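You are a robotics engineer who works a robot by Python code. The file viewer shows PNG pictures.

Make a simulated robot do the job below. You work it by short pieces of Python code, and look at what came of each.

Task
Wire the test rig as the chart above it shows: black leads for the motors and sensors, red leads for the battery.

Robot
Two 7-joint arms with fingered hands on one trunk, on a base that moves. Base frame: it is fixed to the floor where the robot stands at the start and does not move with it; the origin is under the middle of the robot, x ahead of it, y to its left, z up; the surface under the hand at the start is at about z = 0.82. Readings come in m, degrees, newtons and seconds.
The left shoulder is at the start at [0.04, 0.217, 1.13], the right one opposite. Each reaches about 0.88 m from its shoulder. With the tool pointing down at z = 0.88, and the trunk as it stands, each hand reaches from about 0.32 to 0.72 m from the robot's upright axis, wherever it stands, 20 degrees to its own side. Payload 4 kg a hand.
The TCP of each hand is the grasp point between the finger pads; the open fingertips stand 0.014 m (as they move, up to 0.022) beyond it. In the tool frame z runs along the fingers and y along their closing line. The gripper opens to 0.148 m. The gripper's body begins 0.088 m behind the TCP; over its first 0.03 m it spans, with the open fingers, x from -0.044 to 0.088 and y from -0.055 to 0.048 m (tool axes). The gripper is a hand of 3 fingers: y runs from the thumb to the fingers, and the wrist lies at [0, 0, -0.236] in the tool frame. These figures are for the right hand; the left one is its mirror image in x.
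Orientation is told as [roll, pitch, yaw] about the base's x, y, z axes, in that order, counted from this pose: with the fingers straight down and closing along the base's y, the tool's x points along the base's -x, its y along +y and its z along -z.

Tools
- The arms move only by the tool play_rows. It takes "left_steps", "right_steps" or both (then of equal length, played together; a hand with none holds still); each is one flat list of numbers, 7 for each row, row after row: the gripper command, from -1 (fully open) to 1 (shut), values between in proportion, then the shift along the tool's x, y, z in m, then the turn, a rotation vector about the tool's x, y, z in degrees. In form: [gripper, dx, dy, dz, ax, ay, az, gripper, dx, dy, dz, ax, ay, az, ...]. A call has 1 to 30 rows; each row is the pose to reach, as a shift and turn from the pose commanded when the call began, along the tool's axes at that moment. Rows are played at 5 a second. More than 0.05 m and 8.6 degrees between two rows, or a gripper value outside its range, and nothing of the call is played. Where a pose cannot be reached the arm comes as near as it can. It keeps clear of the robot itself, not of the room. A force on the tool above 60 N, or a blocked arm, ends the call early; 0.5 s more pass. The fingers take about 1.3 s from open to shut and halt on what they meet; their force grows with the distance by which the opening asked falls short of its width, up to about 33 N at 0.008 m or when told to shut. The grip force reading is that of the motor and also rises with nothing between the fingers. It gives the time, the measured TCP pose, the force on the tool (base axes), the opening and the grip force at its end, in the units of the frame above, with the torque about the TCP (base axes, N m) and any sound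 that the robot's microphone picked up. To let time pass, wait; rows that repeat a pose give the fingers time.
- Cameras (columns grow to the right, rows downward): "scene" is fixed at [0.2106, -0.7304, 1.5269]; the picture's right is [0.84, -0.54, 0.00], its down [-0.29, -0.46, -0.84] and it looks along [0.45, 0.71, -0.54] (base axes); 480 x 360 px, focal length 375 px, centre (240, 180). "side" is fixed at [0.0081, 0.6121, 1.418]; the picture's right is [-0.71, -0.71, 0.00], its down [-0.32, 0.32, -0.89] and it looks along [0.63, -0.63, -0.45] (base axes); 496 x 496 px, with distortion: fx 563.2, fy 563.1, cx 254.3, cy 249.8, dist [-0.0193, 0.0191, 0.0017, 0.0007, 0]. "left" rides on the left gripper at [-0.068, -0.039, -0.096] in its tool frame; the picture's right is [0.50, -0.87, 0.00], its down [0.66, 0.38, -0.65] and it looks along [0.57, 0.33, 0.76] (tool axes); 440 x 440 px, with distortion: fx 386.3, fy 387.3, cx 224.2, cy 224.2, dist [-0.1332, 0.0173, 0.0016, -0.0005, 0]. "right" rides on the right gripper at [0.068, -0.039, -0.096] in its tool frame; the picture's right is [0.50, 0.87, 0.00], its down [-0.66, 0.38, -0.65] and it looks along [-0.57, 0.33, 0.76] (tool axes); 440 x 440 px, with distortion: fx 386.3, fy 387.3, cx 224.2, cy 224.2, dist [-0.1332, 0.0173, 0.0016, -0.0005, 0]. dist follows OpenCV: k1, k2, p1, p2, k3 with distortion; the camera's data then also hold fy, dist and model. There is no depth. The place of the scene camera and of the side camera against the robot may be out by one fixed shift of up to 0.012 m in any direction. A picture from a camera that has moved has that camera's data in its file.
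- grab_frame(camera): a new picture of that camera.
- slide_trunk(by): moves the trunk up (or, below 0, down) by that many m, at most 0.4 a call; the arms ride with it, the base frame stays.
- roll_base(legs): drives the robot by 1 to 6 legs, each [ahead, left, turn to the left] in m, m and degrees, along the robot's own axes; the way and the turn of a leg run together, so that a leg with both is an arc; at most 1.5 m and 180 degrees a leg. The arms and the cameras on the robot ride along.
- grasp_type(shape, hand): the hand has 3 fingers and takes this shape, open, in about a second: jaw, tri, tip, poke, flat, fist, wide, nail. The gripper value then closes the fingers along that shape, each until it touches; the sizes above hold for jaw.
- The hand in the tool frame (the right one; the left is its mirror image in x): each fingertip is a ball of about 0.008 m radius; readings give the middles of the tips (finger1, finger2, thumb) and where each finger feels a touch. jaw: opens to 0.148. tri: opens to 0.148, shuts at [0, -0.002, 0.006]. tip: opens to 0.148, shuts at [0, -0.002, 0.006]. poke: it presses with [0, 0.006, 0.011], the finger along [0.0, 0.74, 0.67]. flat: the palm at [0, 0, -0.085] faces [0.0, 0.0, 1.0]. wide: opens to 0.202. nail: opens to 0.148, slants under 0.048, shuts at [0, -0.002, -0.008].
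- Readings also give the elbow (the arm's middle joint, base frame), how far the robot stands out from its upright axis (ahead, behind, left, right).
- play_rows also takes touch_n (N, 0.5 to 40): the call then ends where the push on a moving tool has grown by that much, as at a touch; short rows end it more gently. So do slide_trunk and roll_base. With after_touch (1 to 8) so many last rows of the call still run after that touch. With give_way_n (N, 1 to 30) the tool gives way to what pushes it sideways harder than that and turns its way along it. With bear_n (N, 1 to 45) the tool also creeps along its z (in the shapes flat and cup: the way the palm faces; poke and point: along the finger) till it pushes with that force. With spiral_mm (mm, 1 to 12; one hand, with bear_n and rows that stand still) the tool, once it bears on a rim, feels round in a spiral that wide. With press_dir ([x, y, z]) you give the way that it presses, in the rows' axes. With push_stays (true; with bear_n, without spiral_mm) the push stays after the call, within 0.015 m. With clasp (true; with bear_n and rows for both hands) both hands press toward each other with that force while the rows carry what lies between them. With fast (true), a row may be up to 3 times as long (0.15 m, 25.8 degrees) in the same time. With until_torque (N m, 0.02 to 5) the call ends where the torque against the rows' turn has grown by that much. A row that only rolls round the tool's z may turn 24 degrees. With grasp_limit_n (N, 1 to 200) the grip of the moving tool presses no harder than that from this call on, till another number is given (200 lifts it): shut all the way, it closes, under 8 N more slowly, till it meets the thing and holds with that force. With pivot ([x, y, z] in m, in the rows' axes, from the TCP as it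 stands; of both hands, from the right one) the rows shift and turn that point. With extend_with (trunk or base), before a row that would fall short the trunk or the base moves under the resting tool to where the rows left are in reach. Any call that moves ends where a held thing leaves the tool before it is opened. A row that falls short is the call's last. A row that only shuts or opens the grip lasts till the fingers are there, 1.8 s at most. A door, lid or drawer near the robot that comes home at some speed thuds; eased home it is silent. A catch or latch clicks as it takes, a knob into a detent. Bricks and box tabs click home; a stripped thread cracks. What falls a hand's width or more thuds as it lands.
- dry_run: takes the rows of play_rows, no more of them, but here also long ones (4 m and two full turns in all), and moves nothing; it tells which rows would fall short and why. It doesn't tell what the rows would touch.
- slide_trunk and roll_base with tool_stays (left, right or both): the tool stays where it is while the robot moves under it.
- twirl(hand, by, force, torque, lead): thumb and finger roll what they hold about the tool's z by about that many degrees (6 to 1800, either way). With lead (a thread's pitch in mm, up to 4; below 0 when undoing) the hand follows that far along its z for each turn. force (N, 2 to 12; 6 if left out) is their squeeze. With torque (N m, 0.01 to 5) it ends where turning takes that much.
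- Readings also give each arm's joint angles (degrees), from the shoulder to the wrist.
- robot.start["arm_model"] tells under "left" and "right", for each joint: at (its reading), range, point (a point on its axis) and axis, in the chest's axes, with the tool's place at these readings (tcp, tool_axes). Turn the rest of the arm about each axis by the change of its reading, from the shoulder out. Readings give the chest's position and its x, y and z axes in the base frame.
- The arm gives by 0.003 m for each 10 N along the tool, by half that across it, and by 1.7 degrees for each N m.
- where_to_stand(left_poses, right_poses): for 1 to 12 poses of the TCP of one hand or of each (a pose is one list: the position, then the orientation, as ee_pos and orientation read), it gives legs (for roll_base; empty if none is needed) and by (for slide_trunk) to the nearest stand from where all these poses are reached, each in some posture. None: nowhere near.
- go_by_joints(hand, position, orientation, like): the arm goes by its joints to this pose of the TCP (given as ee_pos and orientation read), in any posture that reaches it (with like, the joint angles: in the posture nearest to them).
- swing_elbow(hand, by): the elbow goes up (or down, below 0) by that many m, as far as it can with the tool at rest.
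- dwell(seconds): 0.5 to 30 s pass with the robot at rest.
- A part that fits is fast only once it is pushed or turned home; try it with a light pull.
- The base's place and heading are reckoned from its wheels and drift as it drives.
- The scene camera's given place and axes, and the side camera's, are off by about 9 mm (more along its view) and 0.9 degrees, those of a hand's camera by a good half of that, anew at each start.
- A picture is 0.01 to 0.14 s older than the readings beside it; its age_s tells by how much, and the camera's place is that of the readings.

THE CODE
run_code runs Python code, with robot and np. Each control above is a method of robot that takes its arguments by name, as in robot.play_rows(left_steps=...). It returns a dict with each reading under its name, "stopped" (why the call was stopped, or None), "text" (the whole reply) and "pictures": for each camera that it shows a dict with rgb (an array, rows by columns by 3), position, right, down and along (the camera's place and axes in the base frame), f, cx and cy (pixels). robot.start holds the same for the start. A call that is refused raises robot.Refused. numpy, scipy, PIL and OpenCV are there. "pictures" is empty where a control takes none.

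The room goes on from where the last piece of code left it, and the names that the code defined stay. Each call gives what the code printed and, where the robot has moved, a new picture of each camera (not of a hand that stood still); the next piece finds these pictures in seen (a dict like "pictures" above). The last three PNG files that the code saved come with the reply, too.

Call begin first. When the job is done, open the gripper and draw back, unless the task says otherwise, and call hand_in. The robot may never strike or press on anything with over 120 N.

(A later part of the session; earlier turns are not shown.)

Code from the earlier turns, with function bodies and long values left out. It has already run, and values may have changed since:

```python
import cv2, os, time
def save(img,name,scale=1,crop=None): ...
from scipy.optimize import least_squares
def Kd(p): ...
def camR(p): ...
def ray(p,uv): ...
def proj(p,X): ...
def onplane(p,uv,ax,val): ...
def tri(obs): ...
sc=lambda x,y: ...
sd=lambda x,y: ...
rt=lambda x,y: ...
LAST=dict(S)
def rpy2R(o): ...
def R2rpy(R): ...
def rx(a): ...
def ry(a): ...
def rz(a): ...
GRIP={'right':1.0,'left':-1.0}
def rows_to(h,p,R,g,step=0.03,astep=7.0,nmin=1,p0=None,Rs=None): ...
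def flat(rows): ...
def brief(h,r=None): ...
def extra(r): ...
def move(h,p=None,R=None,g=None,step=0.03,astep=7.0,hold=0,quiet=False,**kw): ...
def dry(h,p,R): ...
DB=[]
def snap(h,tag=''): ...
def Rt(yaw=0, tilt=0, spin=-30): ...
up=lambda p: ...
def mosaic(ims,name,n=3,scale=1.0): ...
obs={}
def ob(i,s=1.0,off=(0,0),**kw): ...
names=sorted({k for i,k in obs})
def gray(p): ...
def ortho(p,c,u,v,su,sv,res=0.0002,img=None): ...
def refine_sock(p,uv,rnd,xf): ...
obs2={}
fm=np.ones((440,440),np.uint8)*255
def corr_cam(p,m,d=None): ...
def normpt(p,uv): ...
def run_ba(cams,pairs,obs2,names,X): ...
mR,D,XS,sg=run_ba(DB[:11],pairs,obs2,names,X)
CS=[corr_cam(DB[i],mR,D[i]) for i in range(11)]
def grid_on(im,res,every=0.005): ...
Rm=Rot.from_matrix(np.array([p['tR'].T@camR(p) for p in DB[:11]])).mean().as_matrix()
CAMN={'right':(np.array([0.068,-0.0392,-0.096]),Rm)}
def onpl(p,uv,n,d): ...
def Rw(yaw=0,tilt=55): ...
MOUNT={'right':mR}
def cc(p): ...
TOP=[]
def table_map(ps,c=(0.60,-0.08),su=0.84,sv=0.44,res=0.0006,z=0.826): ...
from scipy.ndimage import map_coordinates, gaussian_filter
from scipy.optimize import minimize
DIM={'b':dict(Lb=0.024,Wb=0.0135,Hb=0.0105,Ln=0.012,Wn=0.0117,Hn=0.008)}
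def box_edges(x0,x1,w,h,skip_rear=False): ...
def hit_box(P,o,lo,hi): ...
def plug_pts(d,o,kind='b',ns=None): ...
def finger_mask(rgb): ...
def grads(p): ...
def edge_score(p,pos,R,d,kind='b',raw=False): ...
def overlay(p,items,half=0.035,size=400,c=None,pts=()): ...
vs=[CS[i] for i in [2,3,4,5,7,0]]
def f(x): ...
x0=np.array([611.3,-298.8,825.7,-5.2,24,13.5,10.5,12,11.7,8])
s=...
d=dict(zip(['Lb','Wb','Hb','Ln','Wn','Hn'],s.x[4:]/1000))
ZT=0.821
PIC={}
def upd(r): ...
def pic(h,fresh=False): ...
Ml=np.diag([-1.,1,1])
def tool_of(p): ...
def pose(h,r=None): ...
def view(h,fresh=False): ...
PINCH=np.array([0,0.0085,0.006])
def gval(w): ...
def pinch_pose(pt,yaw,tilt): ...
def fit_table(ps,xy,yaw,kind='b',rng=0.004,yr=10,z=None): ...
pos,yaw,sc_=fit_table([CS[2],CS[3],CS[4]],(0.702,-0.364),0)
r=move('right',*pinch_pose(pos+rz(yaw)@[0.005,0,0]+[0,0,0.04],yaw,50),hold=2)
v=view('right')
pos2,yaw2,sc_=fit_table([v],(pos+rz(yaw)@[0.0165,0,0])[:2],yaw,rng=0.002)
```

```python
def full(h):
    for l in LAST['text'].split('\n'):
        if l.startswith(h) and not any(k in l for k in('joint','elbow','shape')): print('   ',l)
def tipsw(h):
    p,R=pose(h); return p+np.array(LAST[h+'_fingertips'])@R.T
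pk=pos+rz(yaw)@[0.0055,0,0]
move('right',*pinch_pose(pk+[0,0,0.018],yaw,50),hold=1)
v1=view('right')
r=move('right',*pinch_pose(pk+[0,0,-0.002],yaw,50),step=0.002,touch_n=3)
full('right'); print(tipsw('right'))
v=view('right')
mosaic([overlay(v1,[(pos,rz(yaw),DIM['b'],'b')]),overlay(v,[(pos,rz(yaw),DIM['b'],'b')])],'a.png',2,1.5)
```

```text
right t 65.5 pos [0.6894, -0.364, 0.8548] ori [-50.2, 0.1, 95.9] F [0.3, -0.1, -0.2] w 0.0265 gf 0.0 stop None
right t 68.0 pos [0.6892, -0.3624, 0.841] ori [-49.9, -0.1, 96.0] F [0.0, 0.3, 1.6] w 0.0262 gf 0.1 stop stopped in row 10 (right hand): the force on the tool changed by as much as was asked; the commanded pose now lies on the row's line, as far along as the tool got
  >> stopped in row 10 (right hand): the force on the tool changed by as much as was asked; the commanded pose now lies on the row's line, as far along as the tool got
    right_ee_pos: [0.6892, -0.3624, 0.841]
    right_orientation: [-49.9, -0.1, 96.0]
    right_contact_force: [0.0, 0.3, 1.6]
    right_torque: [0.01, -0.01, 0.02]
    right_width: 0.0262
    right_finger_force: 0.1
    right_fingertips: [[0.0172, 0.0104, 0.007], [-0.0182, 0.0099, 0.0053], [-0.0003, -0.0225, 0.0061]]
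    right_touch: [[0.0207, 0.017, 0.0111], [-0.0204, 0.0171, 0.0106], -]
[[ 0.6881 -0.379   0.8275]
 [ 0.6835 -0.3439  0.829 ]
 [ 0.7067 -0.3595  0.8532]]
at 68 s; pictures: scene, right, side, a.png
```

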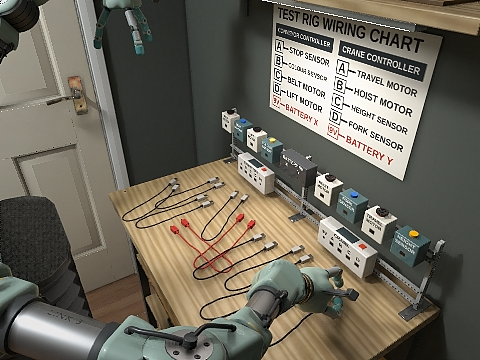

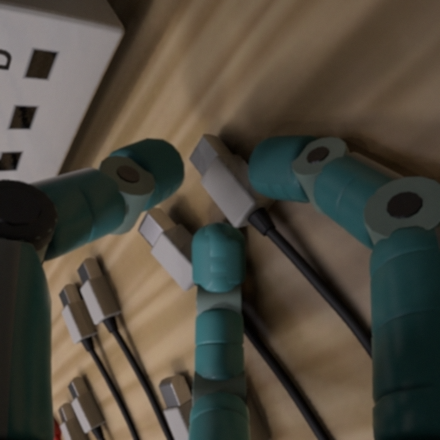

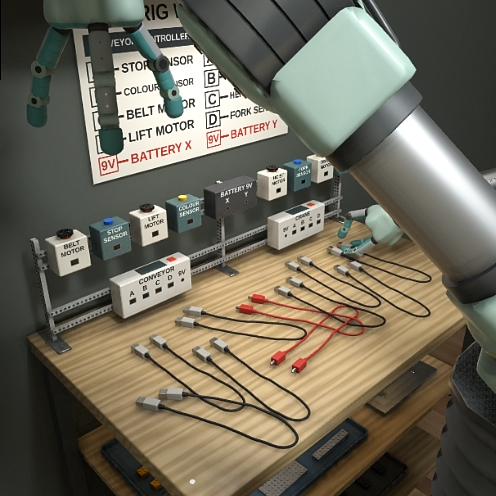

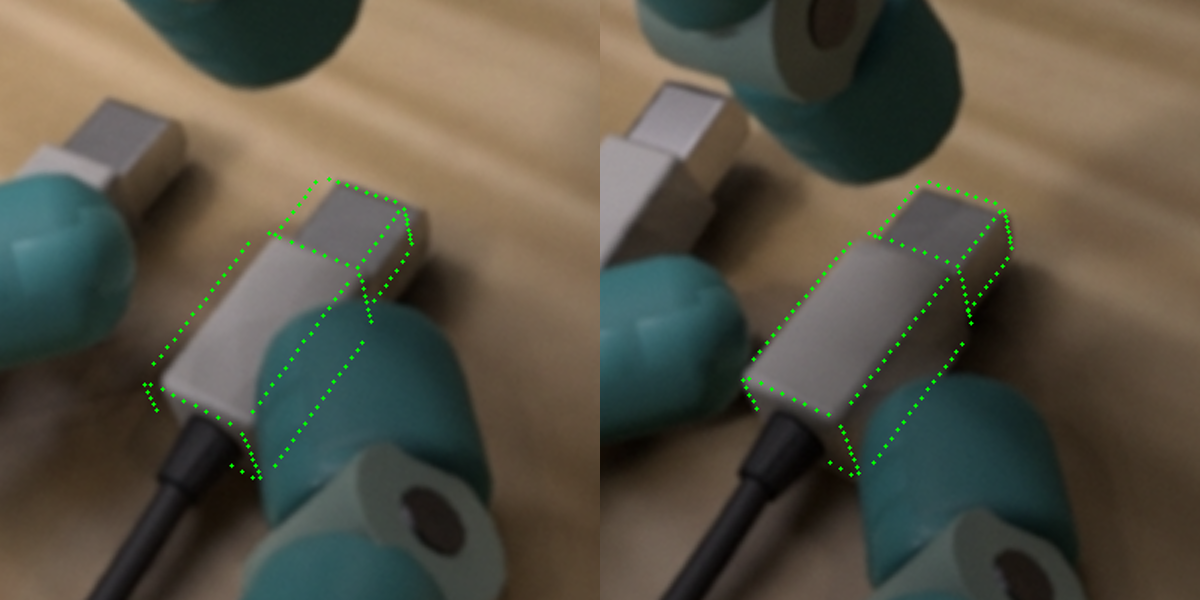

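```python
pos2,yaw2,sc_=fit_table([v],(pos+rz(yaw)@[0.0165,0,0])[:2],yaw,rng=0.002); print(pos2,yaw2,sc_)
print('tips in plug frame',(tipsw('right')-pos2)@rz(yaw2))
def step(h,d=(0,0,0),g=None,n=1,hold=0,rot=None,quiet=False,frame=None,**kw):
    # shift d in base axes from the commanded pose
    if g is None: g=GRIP[h]
    GRIP[h]=g
    R=rpy2R(LAST[h+'_orientation']); dl=R.T@np.array(d,float); a=np.zeros(3) if rot is None else R.T@np.array(rot,float)
    rows=[[g,*(dl*i/n),*(a*i/n)] for i in range(1,n+1)]; rows+=[rows[-1]]*hold
    r=upd(robot.play_rows(**{h+'_steps':flat(rows)},**kw))
    if not quiet: brief(h)
    if not quiet or not r['stopped']: extra(r)
    return r
r=step('right',(0,0,-0.0007),g=1.0,hold=4,grasp_limit_n=12)
full('right')
v2=view('right')
pos3,yaw3,sc_=fit_table([v2],(pos+rz(yaw)@[0.0165,0,0])[:2],yaw,rng=0.003); print(pos3,yaw3,sc_)
print('tips in plug frame',(tipsw('right')-pos3)@rz(yaw3))
mosaic([overlay(v,[(pos2,rz(yaw2),DIM['b'],'b')]),overlay(v2,[(pos3,rz(yaw3),DIM['b'],'b')])],'a.png',2,1.5)
```

```text
[ 0.6818 -0.3646  0.8267] 4.433166463018223 397.6191811639387
tips in plug frame [[ 0.0052 -0.0148  0.0007]
 [ 0.0033  0.0205  0.0022]
 [ 0.0253  0.0031  0.0265]]
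right t 70.5 pos [0.6874, -0.3635, 0.839] ori [-49.9, -0.1, 96.0] F [-0.6, 0.7, -0.2] w 0.0068 gf 12.0 stop None
    right_ee_pos: [0.6874, -0.3635, 0.839]
    right_orientation: [-49.9, -0.1, 96.0]
    right_contact_force: [-0.6, 0.7, -0.2]
    right_mean force: [-0.07, 0.09, -0.17]
    right_torque: [0.03, 0.03, -0.01]
    right_width: 0.0068
    right_finger_force: 12.0
    right_fingertips: [[0.0112, 0.0049, 0.0054], [-0.0131, 0.0062, 0.0053], [0.0003, -0.0036, 0.0039]]
    right_touch: [[0.0061, 0.0045, 0.0047], [-0.0087, 0.0064, 0.004], [0.0, -0.0001, 0.0073]]
[ 0.6833 -0.3594  0.8267] -2.236311366975383 190.88690372390963
tips in plug frame [[ 0.007  -0.0143  0.0059]
 [ 0.0027  0.0097  0.005 ]
 [ 0.0098 -0.0029  0.0134]]
at 71 s; pictures: scene, right, side, a.png
```

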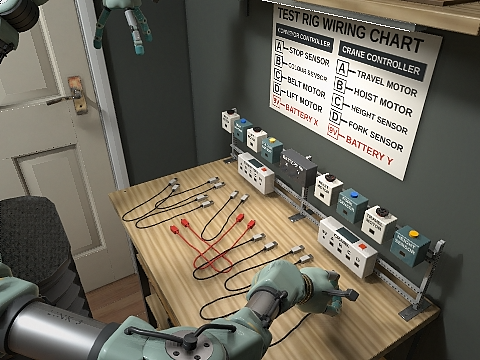

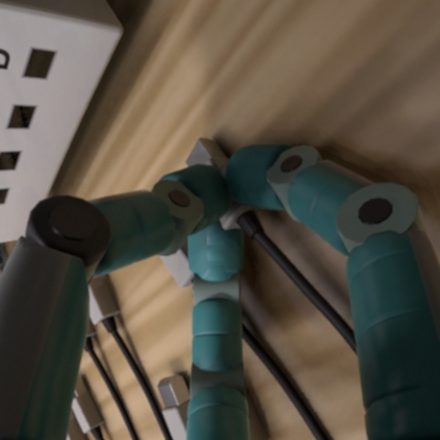

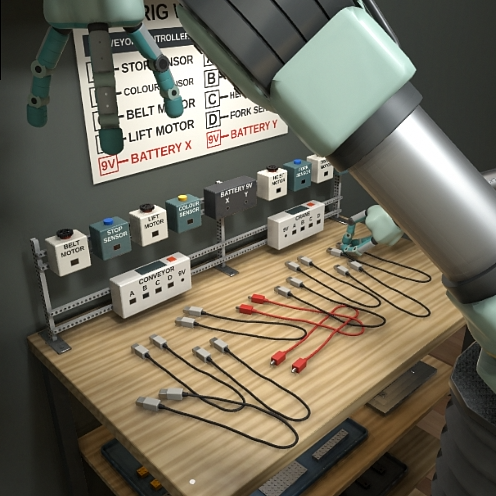

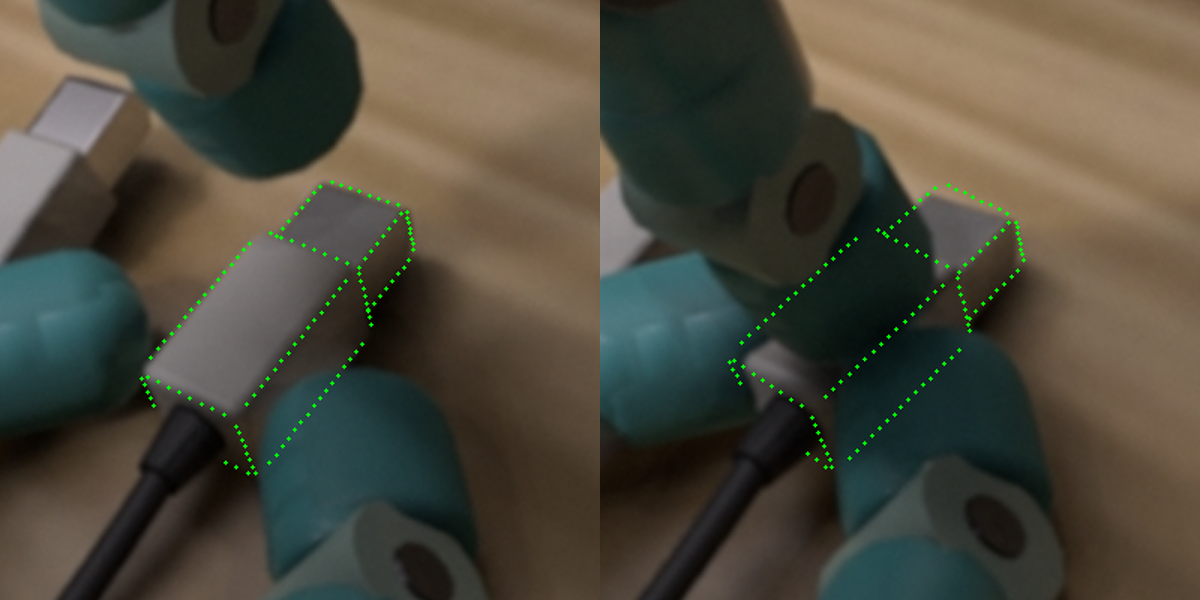

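```python
r=step('right',(0,0,0.015),n=5,hold=2)
full('right')
v3=view('right')
def carry(v_from,v_to,pos,R):
    A=v_to['tR']@v_from['tR'].T
    return v_to['tp']+A@(pos-v_from['tp']),A@R
p4,R4=carry(v2,v3,pos3,rz(yaw3))
mosaic([overlay(v2,[(pos3,rz(yaw3),DIM['b'],'b')]),overlay(v3,[(p4,R4,DIM['b'],'b')])],'a.png',2,1.5)
print(robot.dry_run(left_steps=flat([[-1,0,0,0,0,0,-90]]))['text'])
```

```text
right t 72.2 pos [0.6875, -0.3627, 0.8538] ori [-49.9, -0.1, 95.9] F [-0.7, -0.8, -0.8] w 0.0076 gf 11.6 stop None
    right_ee_pos: [0.6875, -0.3627, 0.8538]
    right_orientation: [-49.9, -0.1, 95.9]
    right_contact_force: [-0.7, -0.8, -0.8]
    right_mean force: [-0.33, 0.12, -0.24]
    right_torque: [-0.03, 0.0, 0.01]
    right_width: 0.0076
    right_finger_force: 11.6
    right_fingertips: [[0.0112, 0.0049, 0.0054], [-0.0131, 0.0062, 0.0053], [0.0, -0.0041, 0.0035]]
    right_touch: [[0.0059, 0.005, 0.005], [-0.0067, 0.0057, 0.0054], [-0.0002, 0.0006, 0.0059]]
every row is in reach
left fingertips at the last pose, as now bent (base frame): [[0.482, 0.389, 1.266], [0.482, 0.247, 1.266], [0.605, 0.318, 1.266]]
at 72 s; pictures: scene, right, side, a.png
```

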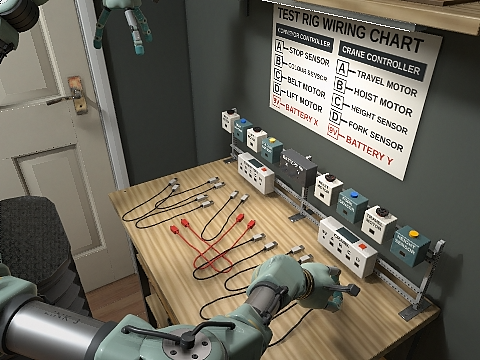

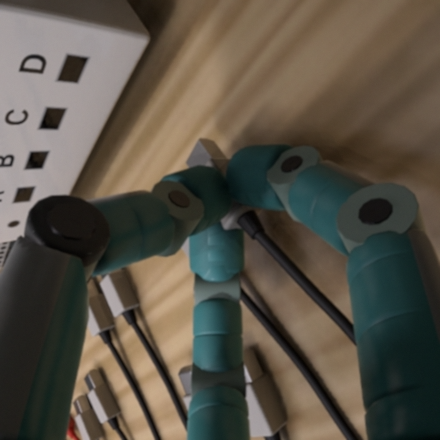

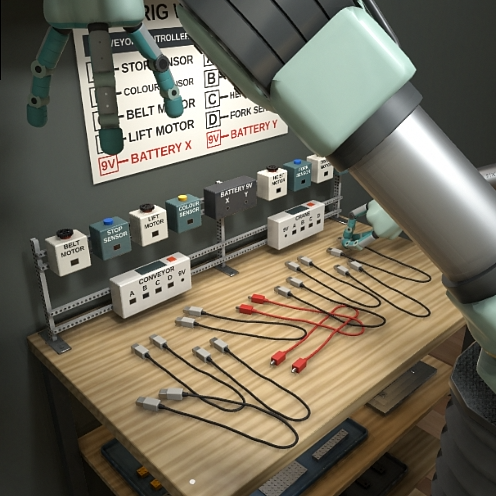

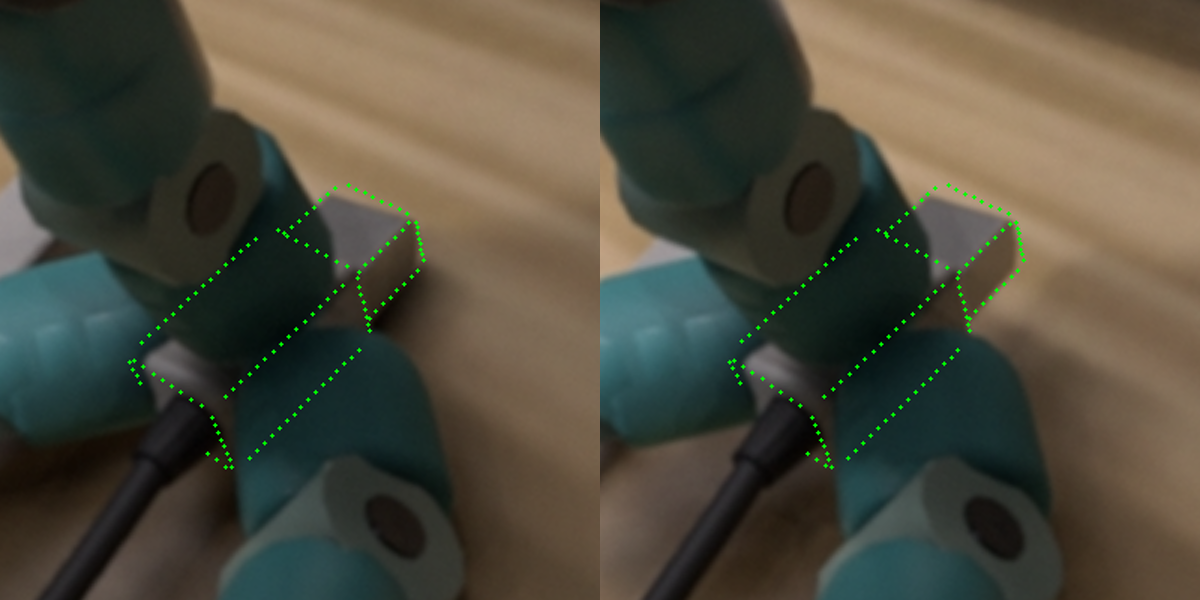

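```python
move('left',[0.52,0.25,1.12],Rt(0,10,100),g=-1,quiet=True)
LV=[]
for p,R in [([0.60,0.18,0.97],Rt(0,25,200)),([0.61,0.12,0.94],Rt(0,20,210)),([0.60,0.20,0.94],Rt(-20,15,210)),([0.60,0.05,0.95],Rt(15,20,210)),([0.60,0.10,0.97],Rt(0,40,210)),
            ([0.62,0.20,1.0],Rt(0,40,205)),([0.62,0.12,0.96],Rt(0,15,170)),([0.68,0.16,0.96],Rt(0,50,120)),([0.69,0.10,0.96],Rt(0,50,90)),([0.62,-0.05,0.98],Rt(-10,30,190))]:
    move('left',p,R,hold=1,quiet=True); q=dict(pic('left')); q['tp'],q['tR']=pose('left',LAST); LV.append(q)
    print(LAST['left_joint angles'],LAST['left_elbow'])
mosaic([up(i) for i in LV],'a.png',4,0.8)
```

```text
[88.7, 37.0, -77.0, 101.6, -147.1, 110.6, 136.0] [0.3501, 0.4123, 1.1295]
[86.1, 26.7, -76.6, 91.9, -148.3, 113.1, 145.0] [0.3797, 0.355, 1.112]
[86.2, 37.9, -75.8, 90.9, -135.7, 107.7, 117.5] [0.3468, 0.4181, 1.1148]
[88.9, 14.5, -79.5, 86.6, -154.3, 121.8, 161.6] [0.4008, 0.2779, 1.1246]
[88.4, 29.6, -81.8, 110.4, -163.2, 108.9, 163.3] [0.3723, 0.3695, 1.1179]
[89.2, 42.2, -77.6, 109.0, -155.0, 101.8, 148.6] [0.3306, 0.4385, 1.1278]
[96.1, 24.2, -87.4, 82.9, -131.9, 106.4, 104.4] [0.3808, 0.3373, 1.1598]
[95.9, 34.7, -100.1, 101.4, -159.0, 79.3, 87.8] [0.3539, 0.4016, 1.1534]
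[102.2, 24.8, -109.1, 96.7, -154.3, 75.5, 67.0] [0.3756, 0.3433, 1.1812]
[94.8, 7.0, -84.2, 82.5, -145.1, 101.9, 134.2] [0.405, 0.2328, 1.1537]
at 96 s; pictures: scene, left, side, a.png
```

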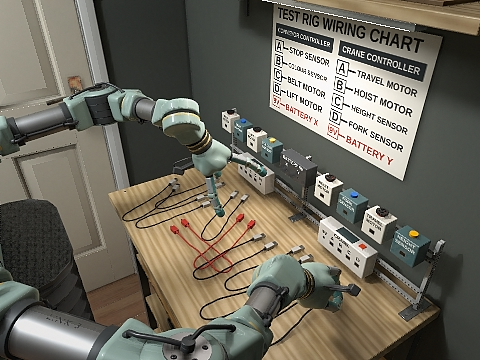

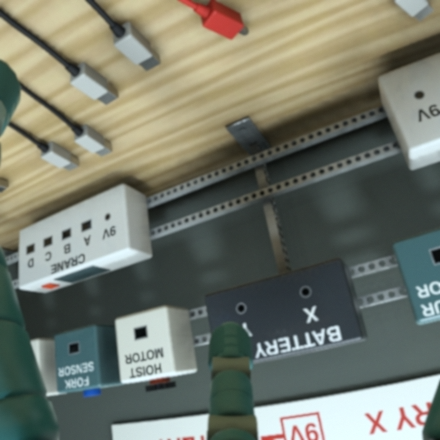

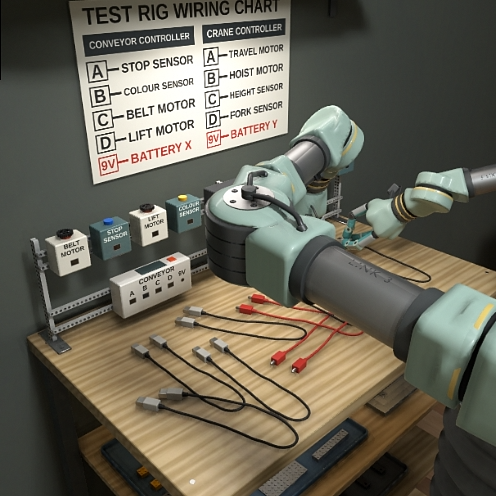

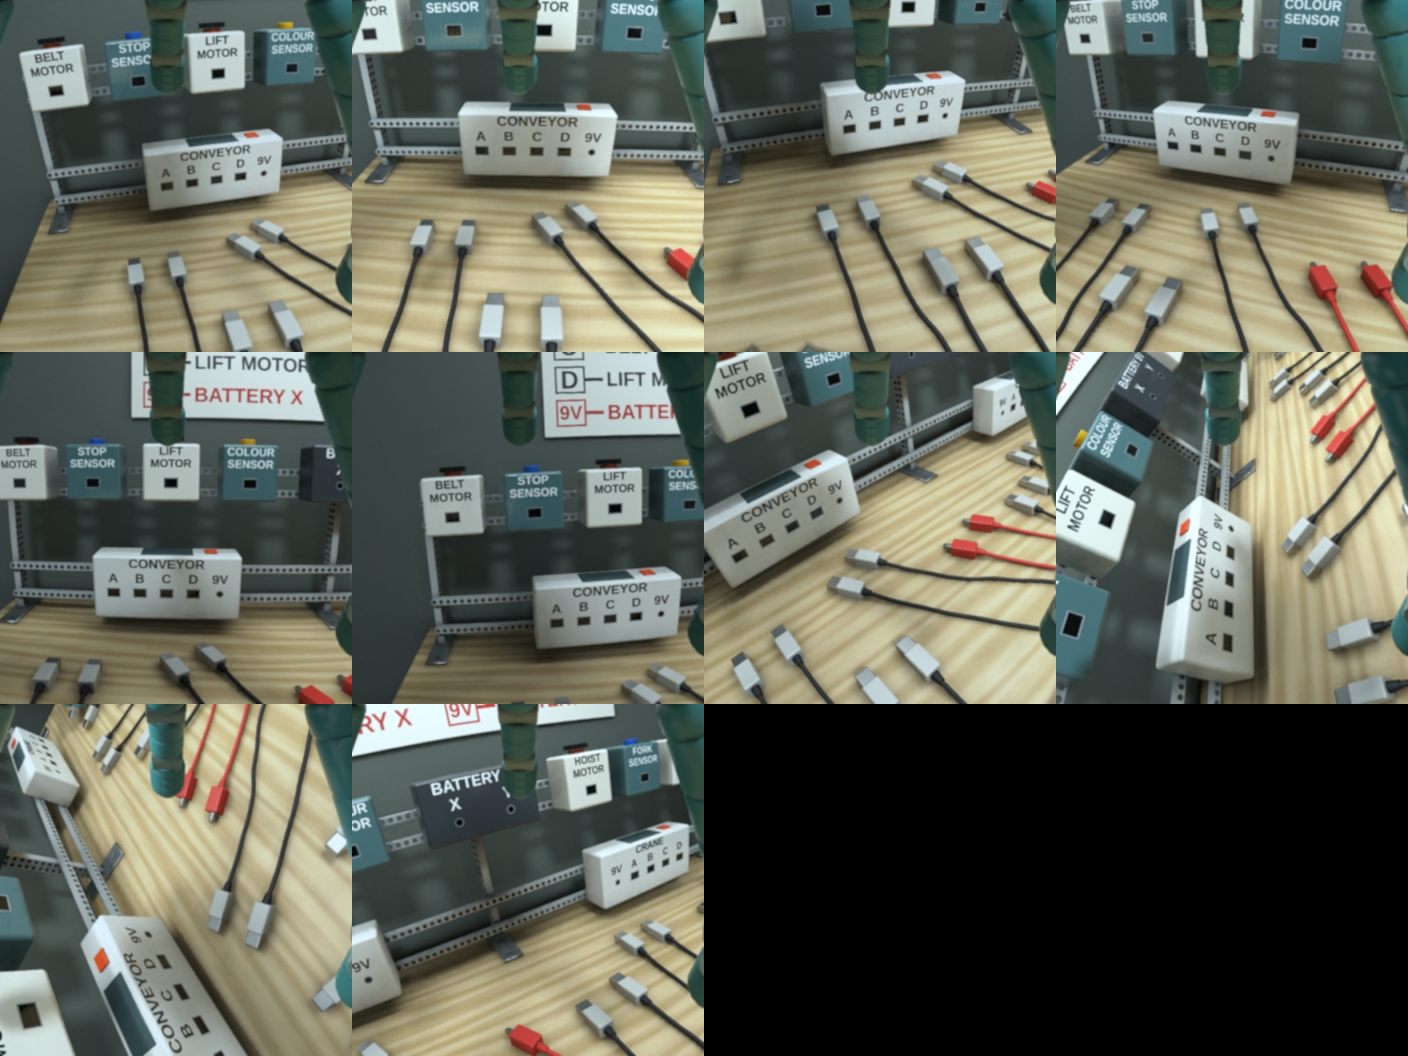

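```python
ALL=DB[:11]+LV
def obl(j,**kw): ob(11+j,0.8,((j%4)*352,(j//4)*352),**kw)
obl(0,belt=(56,90),lift=(218,73),colour=(292,68),cvA=(167,186),cvB=(192,183),cvC=(217,179),cvD=(241,176),cv9=(264,173))
obl(1,belt=(369,33),stop=(454,30),colour=(636,33),cvA=(482,150),cvB=(509,151),cvC=(537,151),cvD=(564,152),cv9=(591,152))
obl(2,belt=(728,17),cvA=(849,128),cvB=(875,125),cvC=(900,121),cvD=(923,118),cv9=(945,115))
obl(3,belt=(1085,38),stop=(1148,38),colour=(1308,43),cvA=(1172,146),cvB=(1195,149),cvC=(1219,152),cvD=(1245,155),cv9=(1271,158))
obl(4,belt=(19,482),stop=(93,482),lift=(171,482),colour=(249,483),cvA=(114,592),cvB=(140,592),cvC=(166,593),cvD=(193,593),cv9=(219,594))
obl(5,belt=(452,517),stop=(534,512),lift=(615,508),colour=(688,504),cvA=(556,623),cvB=(583,621),cvC=(610,618),cvD=(636,616),cv9=(661,614))
obl(6,lift=(751,408),colour=(834,379),cvA=(740,555),cvB=(767,540),cvC=(793,526),cvD=(816,513),cv9=(838,500))
obl(7,stop=(1072,625),lift=(1108,519),colour=(1132,450),cvA=(1227,642),cvB=(1228,609),cvC=(1229,579),cvD=(1230,552),cv9=(1231,528),batX=(1152,395))
obl(8,lift=(30,1015),cvC=(181,992),cvD=(163,961),cv9=(149,935))
obl(9,batX=(459,822),batY=(511,809),hoist=(591,789),fork=(644,777),cv9=(368,979),cr9=(618,882),crA=(635,875),crB=(651,868),crC=(666,862),crD=(679,856))
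xface=lambda y:0.7783+0.0245*(y+0.045)
for (i,k),uv in obs.items():
    if i<11: continue
    u2=refine_sock(ALL[i],uv,k.endswith('9') or k.startswith('bat'),xface(XS[k][1]))
    obs2[(i,k)]=u2 if np.linalg.norm(u2-uv)<2.0 and not k.startswith('bat') else uv
keys=list(obs2);N=len(ALL)
def res(x):
    m={'right':x[:6],'left':x[6:12]};D=x[12:12+6*N].reshape(N,6);pl=x[12+6*N:16+6*N];Y=x[16+6*N:].reshape(-1,3)
    cs=[corr_cam(ALL[i],m[ALL[i]['cam']],D[i]) for i in range(N)]
    r2=np.concatenate([(proj(cs[i],Y[names.index(k)])[0]-obs2[(i,k)])/(0.6 if k.startswith('bat') else 0.25) for i,k in keys])
    r2=np.sign(r2)*np.sqrt(2*np.log1p(r2*r2/2))
    lo=np.array([k[0]=='c' and k!='colour' for k in names])
    r3=np.r_[(Y[:,0]-pl[0]-pl[1]*Y[:,1])/0.0002,(Y[:,2]-np.where(lo,pl[2],pl[3]))/0.0002]
    return np.r_[r2,r3,(D[:,:3]/0.0005).ravel(),(D[:,3:]/np.radians(0.1)).ravel(),(x[:3]-mR[:3])/0.001,(x[3:6]-mR[3:])/0.002,x[6:9]/0.004,x[9:12]/0.008]
x0=np.r_[mR,np.zeros(6+6*N),0.7794,0.0245,0.8702,0.985,np.array([[xface(XS[k][1]),*XS[k][1:]] for k in names]).ravel()]
s=least_squares(res,x0,x_scale=0.001,max_nfev=40); x=s.x
print('cost',s.cost,len(s.fun),np.std(s.fun[:2*len(keys)]))
sg=np.sqrt(np.diag(np.linalg.inv(s.jac.T@s.jac)))
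for o in(0,6): print(x[o:o+3]*1000,np.degrees(x[o+3:o+6]),sg[o:o+3]*1000,np.degrees(sg[o+3:o+6]))
D2=x[12:12+6*N].reshape(N,6); print(D2[:,:3].std(0)*1000,np.degrees(D2[:,3:].std(0)))
print(x[12+6*N:16+6*N])
XS2=dict(zip(names,x[16+6*N:].reshape(-1,3)))
for k in sorted(XS2,key=lambda k:(XS2[k][2]>0.9,-XS2[k][1])): print(k,XS2[k])
offs=np.array([p['tR'].T@(p['position']-p['tp']) for p in LV]); print(offs.mean(0),offs.std(0))
```

```text
cost 77.37039502879837 490 0.4935722906029685
[ 2.9384  1.5013 -5.0411] [ 0.07   -0.2875  0.5265] [0.4796 0.4775 0.5135] [0.0693 0.0675 0.0498]
[-3.179   1.3986 -3.671 ] [ 0.4443  0.0689 -0.1577] [0.4492 0.579  0.5728] [0.0911 0.0792 0.0614]
[0.3995 0.4098 0.2601] [0.0692 0.0745 0.0888]
[0.7798 0.0258 0.8701 0.9851]
cvA [0.784  0.16   0.8701]
cvB [0.7833 0.132  0.8701]
cvC [0.7826 0.1041 0.8701]
cvD [0.7818 0.0761 0.8701]
cv9 [0.7811 0.0482 0.8701]
cr9 [ 0.7736 -0.2396  0.8701]
crA [ 0.7729 -0.2676  0.8701]
crB [ 0.7721 -0.2955  0.8702]
crC [ 0.7715 -0.3235  0.8702]
crD [ 0.7707 -0.3514  0.8702]
belt [0.7864 0.256  0.9852]
stop [0.7844 0.178  0.9852]
lift [0.7823 0.1    0.9851]
colour [0.7803 0.022  0.985 ]
batX [ 0.7779 -0.0706  0.985 ]
batY [ 0.7766 -0.1209  0.985 ]
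hoist [ 0.7743 -0.2135  0.985 ]
fork [ 0.7723 -0.2914  0.9851]
travel [ 0.7703 -0.3692  0.9852]
height [ 0.7683 -0.4472  0.9851]
[-0.0683 -0.0389 -0.0962] [0.0012 0.0008 0.0013]
at 96 s; pictures: none, as the robot has not moved
```

```python
MOUNT={'right':x[:6].copy(),'left':x[6:12].copy()}
SOCK=XS2; RY=-np.degrees(np.arctan(0.0258)); RIG=rz(RY); EX,EY,EZ=RIG.T
CA=[corr_cam(ALL[i],MOUNT[ALL[i]['cam']],D2[i]) for i in range(N)]
FM={'right':fm,'left':fm[:,::-1].copy()}
FM['left'][310:,200:262]=0; FM['left'][230:,:62]=0
RES=0.00025
def face_ortho(p,k,img=None,su=0.10,sv=0.08):
    return ortho(p,SOCK[k]+[0,0,0.008],-EY,-EZ,su,sv,RES,img=img)
TEX={}
for k in names:
    acc=[];ws=[]
    for p in CA:
        d=SOCK[k]-p['position'];L=np.linalg.norm(d)
        if d@p['along']/L<0.75: continue
        g=np.log(gray(p)+10)
        im=face_ortho(p,k,g)[0]; m=cv2.erode(face_ortho(p,k,FM[p['cam']])[0],np.ones((9,9),np.uint8))>250
        if m.mean()<0.2: continue
        hp=im-gaussian_filter(im*m,14)/(gaussian_filter(m*1.0,14)+1e-3)
        acc.append(hp);ws.append(gaussian_filter(m*1.0,3)**4*m*((d@EX/L)/L)**4)
    acc=np.array(acc);ws=np.array(ws); TEX[k]=(acc*ws).sum(0)/(ws.sum(0)+1e-6)
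mosaic([np.dstack([np.clip(128+TEX[k]*110,0,255).astype(np.uint8)]*3) for k in ['crD','cr9','cvA','cv9','belt','stop','lift','colour','batX','batY','hoist','fork','travel','height']],'a.png',4,0.8)
def cam_pose_for(h,campos,R):
    return np.array(campos)-R@CAMN[h][0],R
Rl=Rt(-68,10,210); pl_,_=cam_pose_for('left',[0.66,-0.10,0.99],Rl); print(pl_)
print(dry('left',pl_,Rl))
```

```text
[ 0.6952 -0.1871  0.9091]
left hand would fall short: row 4, 5, 6 (row 4: the arm is stretched; short by 0.013 m and 3.0 degrees; no clear posture reaches the last pose from here; it does with the base 0.2 m ahead and 0.0 to the left; with extend_with the robot looks for a place from which the rows are in reach)
left fingertips at the last pose, as now bent (base frame): [[0.617, -0.177, 0.896], [0.728, -0.263, 0.918], [0.749, -0.124, 0.897]]
at 96 s; pictures: scene, side, a.png
```

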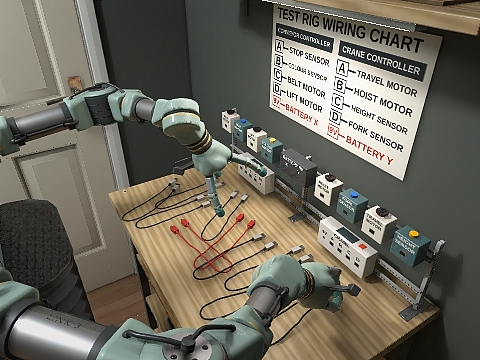

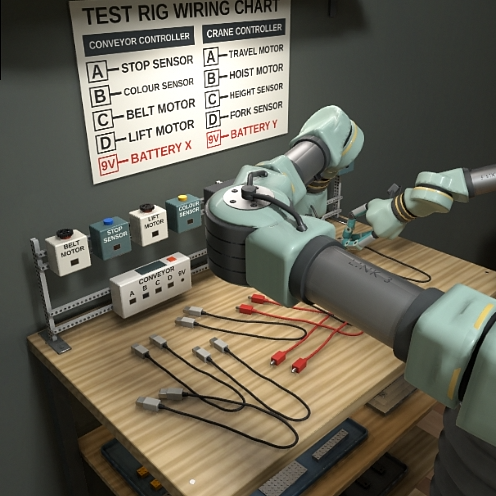

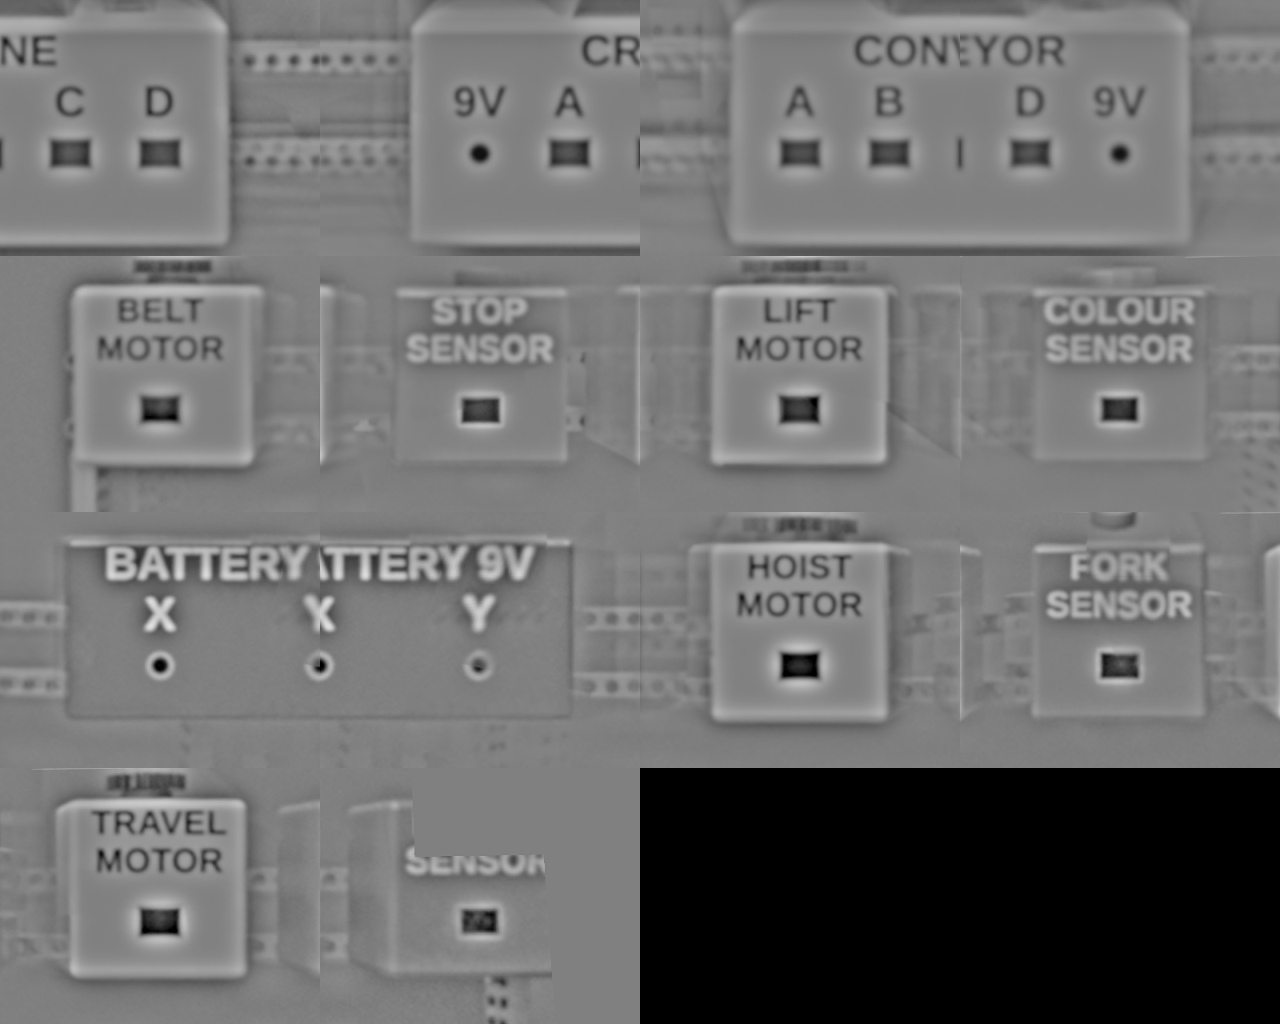

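```python
DIRS=np.array([[.866,.5,0],[-.866,.5,0],[0,-1.,0]])
def spheres(h,p,R,w):
    r=(max(w,0)+0.016)/2; P=[];rad=[]
    km=0.0475+(r-0.017)*0.33; kz=-0.041
    for d in DIRS:
        pts=[d*r+[0,0,0.006],d*(r+0.013*(0.082-r)/0.065)+[0,0,-0.013],d*km+[0,0,kz],d*(km+0.033)/2+[0,0,-0.068],d*0.033+[0,0,-0.095]]
        P+=pts;rad+=[0.009,0.010,0.013,0.013,0.015]
    P+=[[0,0,-0.115],[0,0,-0.17],[0,0,-0.236],[0,0,-0.29],CAMN[h][0]+[0,0,-0.008]];rad+=[0.05,0.04,0.06,0.06,0.024]
    return p+np.array(P,float)@R.T,np.array(rad)
def clear(a,b): return (np.linalg.norm(a[0][:,None]-b[0][None],axis=2)-a[1][:,None]-b[1][None]).min()
SH={'left':np.array([0.04,0.217,1.13]),'right':np.array([0.04,-0.217,1.13])}
def fake_cam(h,p,R):
    q={k:v for k,v in (LV[0] if h=='left' else DB[0]).items() if k in('f','fy','cx','cy','dist')}
    Rc=R@CAMN[h][1]; q.update(position=p+R@CAMN[h][0],right=Rc[:,0],down=Rc[:,1],along=Rc[:,2]); return q
def watcher(h,k,n=6000,seed=0,zmin=0.895,xgap=0.035):
    rng=np.random.default_rng(seed); o='right' if h=='left' else 'left'; sg=1 if h=='left' else -1
    T=SOCK[k]-EX*0.015
    A=spheres(o,*pinch_pose(SOCK[k]-EX*0.035,RY,50),0.02); A2=spheres(o,*pinch_pose(SOCK[k]-EX*0.07,RY,50),0.03)
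    free=cv2.erode(np.pad(FM[h],1),np.ones((91,91),np.uint8))[1:-1,1:-1]
    def cost(x):
        yaw,tilt,spin=x[3:]; R=Rt(-sg*yaw,tilt,90+sg*spin); p=T+np.array([x[0],sg*x[1],x[2]])
        c=fake_cam(h,p,R); d=c['position']-T; L=np.linalg.norm(d)
        if -d@c['along']/L<0.8: return 100-(-d@c['along']/L)
        uv=proj(c,T)[0].astype(int)
        if not(0<=uv[0]<440 and 0<=uv[1]<440 and free[uv[1],uv[0]]): return 90
        B=spheres(h,p,R,0.148)
        pen=max(0,0.04-min(clear(A,B),clear(A2,B)))+max(0,zmin-(B[0][:,2]-B[1]).min())+max(0,((B[0]-T)@EX+B[1]).max()+xgap-0.015)
        pen+=max(0,np.linalg.norm(p-0.236*R[:,2]-SH[h])-0.585)
        want=np.array([-0.42,sg*0.85,0.32]); want/=np.linalg.norm(want)
        return pen*100+L*5+2*np.arccos(d@want/L)
    lo=np.array([-0.2,0.05,0.0,10,5,30]);hi=np.array([-0.03,0.3,0.15,75,65,135])
    X_=lo+(hi-lo)*rng.random((n//4,6)); cs=np.array([cost(x) for x in X_]); b=X_[cs.argmin()];cb=cs.min()
    for i in range(n):
        x=np.clip(b+(hi-lo)*rng.normal(size=6)*0.06*(1-i/n*0.9),lo,hi); c=cost(x)
        if c<cb:b,cb=x,c
    R=Rt(-sg*b[3],b[4],90+sg*b[5]); p=T+np.array([b[0],sg*b[1],b[2]]); c=fake_cam(h,p,R)
    print(k,'cost',round(cb,2),b,'cam-T',c['position']-T,'uv',proj(c,T)[0])
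    return p,R
t0=time.time();WP={('left','crD'):watcher('left','crD',3000)};print(time.time()-t0)
print(dry('left',*WP[('left','crD')]))
```

```text
crD cost 1.5 [-0.0979  0.1339  0.0989 59.5686 55.5526 91.6092] cam-T [-0.1257  0.2547  0.0962] uv [252.4608  48.037 ]
1.308159589767456
every row is in reach
left fingertips at the last pose, as now bent (base frame): [[0.605, -0.209, 0.908], [0.648, -0.276, 1.026], [0.732, -0.179, 0.965]]
at 96 s; pictures: scene, side
```

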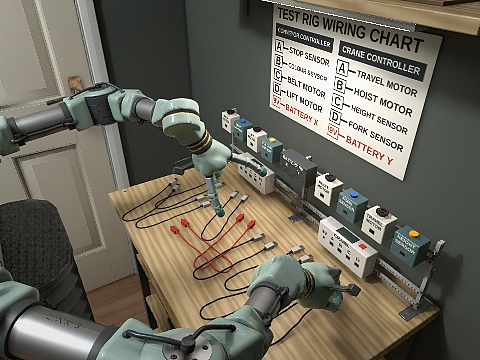

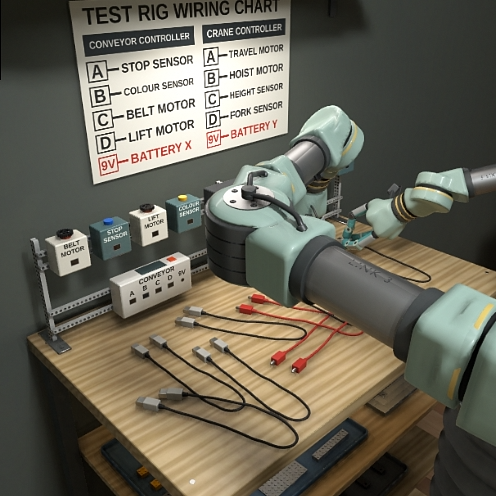

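```python
move('left',*WP[('left','crD')],hold=1)
# plug in tool (first guess from the table pose)
tp,tR=v2['tp'],v2['tR']
INH=(tR.T@(pos3-tp),tR.T@rz(5))
def plug_now(h):
    p,R=pose(h); return p+R@INH[0],R@INH[1]
def tool_for(k,gap,kind='b',off=(0,0)):
    d=DIM[kind]; pp=SOCK[k]-EX*(gap+d['Lb']+d['Ln'])+EY*off[0]+EZ*off[1]
    R=RIG@INH[1].T; return pp-R@INH[0],R
p,R=tool_for('crD',0.012)
move('right',p-EX*0.02,R,step=0.01); move('right',p,R,step=0.007,hold=2); full('right')
vr,vl=view('right'),view('left',True)
pp,RR=plug_now('right')
def sock_pts(k):
    if k.endswith('9') or k.startswith('bat'):
        a=np.linspace(0,6.28,24); return SOCK[k]+0.0032*(np.cos(a)[:,None]*EY+np.sin(a)[:,None]*EZ)
    t=np.linspace(-1,1,7)[:,None]
    return SOCK[k]+np.vstack([t*EY*0.0064+s*EZ*0.0046 for s in(-1,1)]+[t*EZ*0.0046+s*EY*0.0064 for s in(-1,1)])
mosaic([overlay(v,[(pp,RR,DIM['b'],'b')],0.04,600,pts=[(sock_pts('crD'),(255,0,0))]) for v in(vr,vl)],'a.png',2)
```

```text
left t 99.1 pos [0.6587, -0.2163, 0.9708] ori [1.7, 55.7, 122.6] F [-0.2, -0.3, -0.3] w 0.1479 gf 0.1 stop None
right t 100.6 pos [0.7065, -0.3543, 0.8833] ori [-50.4, -0.1, 89.4] F [-0.3, -0.5, 0.1] w 0.0068 gf 12.0 stop None
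right t 101.6 pos [0.7289, -0.3544, 0.8823] ori [-49.9, -0.4, 89.4] F [0.0, -0.2, -0.5] w 0.0068 gf 12.2 stop None
    right_ee_pos: [0.7289, -0.3544, 0.8823]
    right_orientation: [-49.9, -0.4, 89.4]
    right_contact_force: [0.0, -0.2, -0.5]
    right_mean force: [0.45, -0.69, -0.29]
    right_torque: [-0.01, -0.01, -0.01]
    right_width: 0.0068
    right_finger_force: 12.2
    right_fingertips: [[0.0107, 0.0053, 0.0053], [-0.0131, 0.0062, 0.0053], [-0.0001, -0.0035, 0.004]]
    right_touch: [[0.0064, 0.006, 0.0051], [-0.0082, 0.0059, 0.0049], [-0.0002, 0.0012, 0.0072]]
at 102 s; pictures: scene, right, left, side, a.png
```

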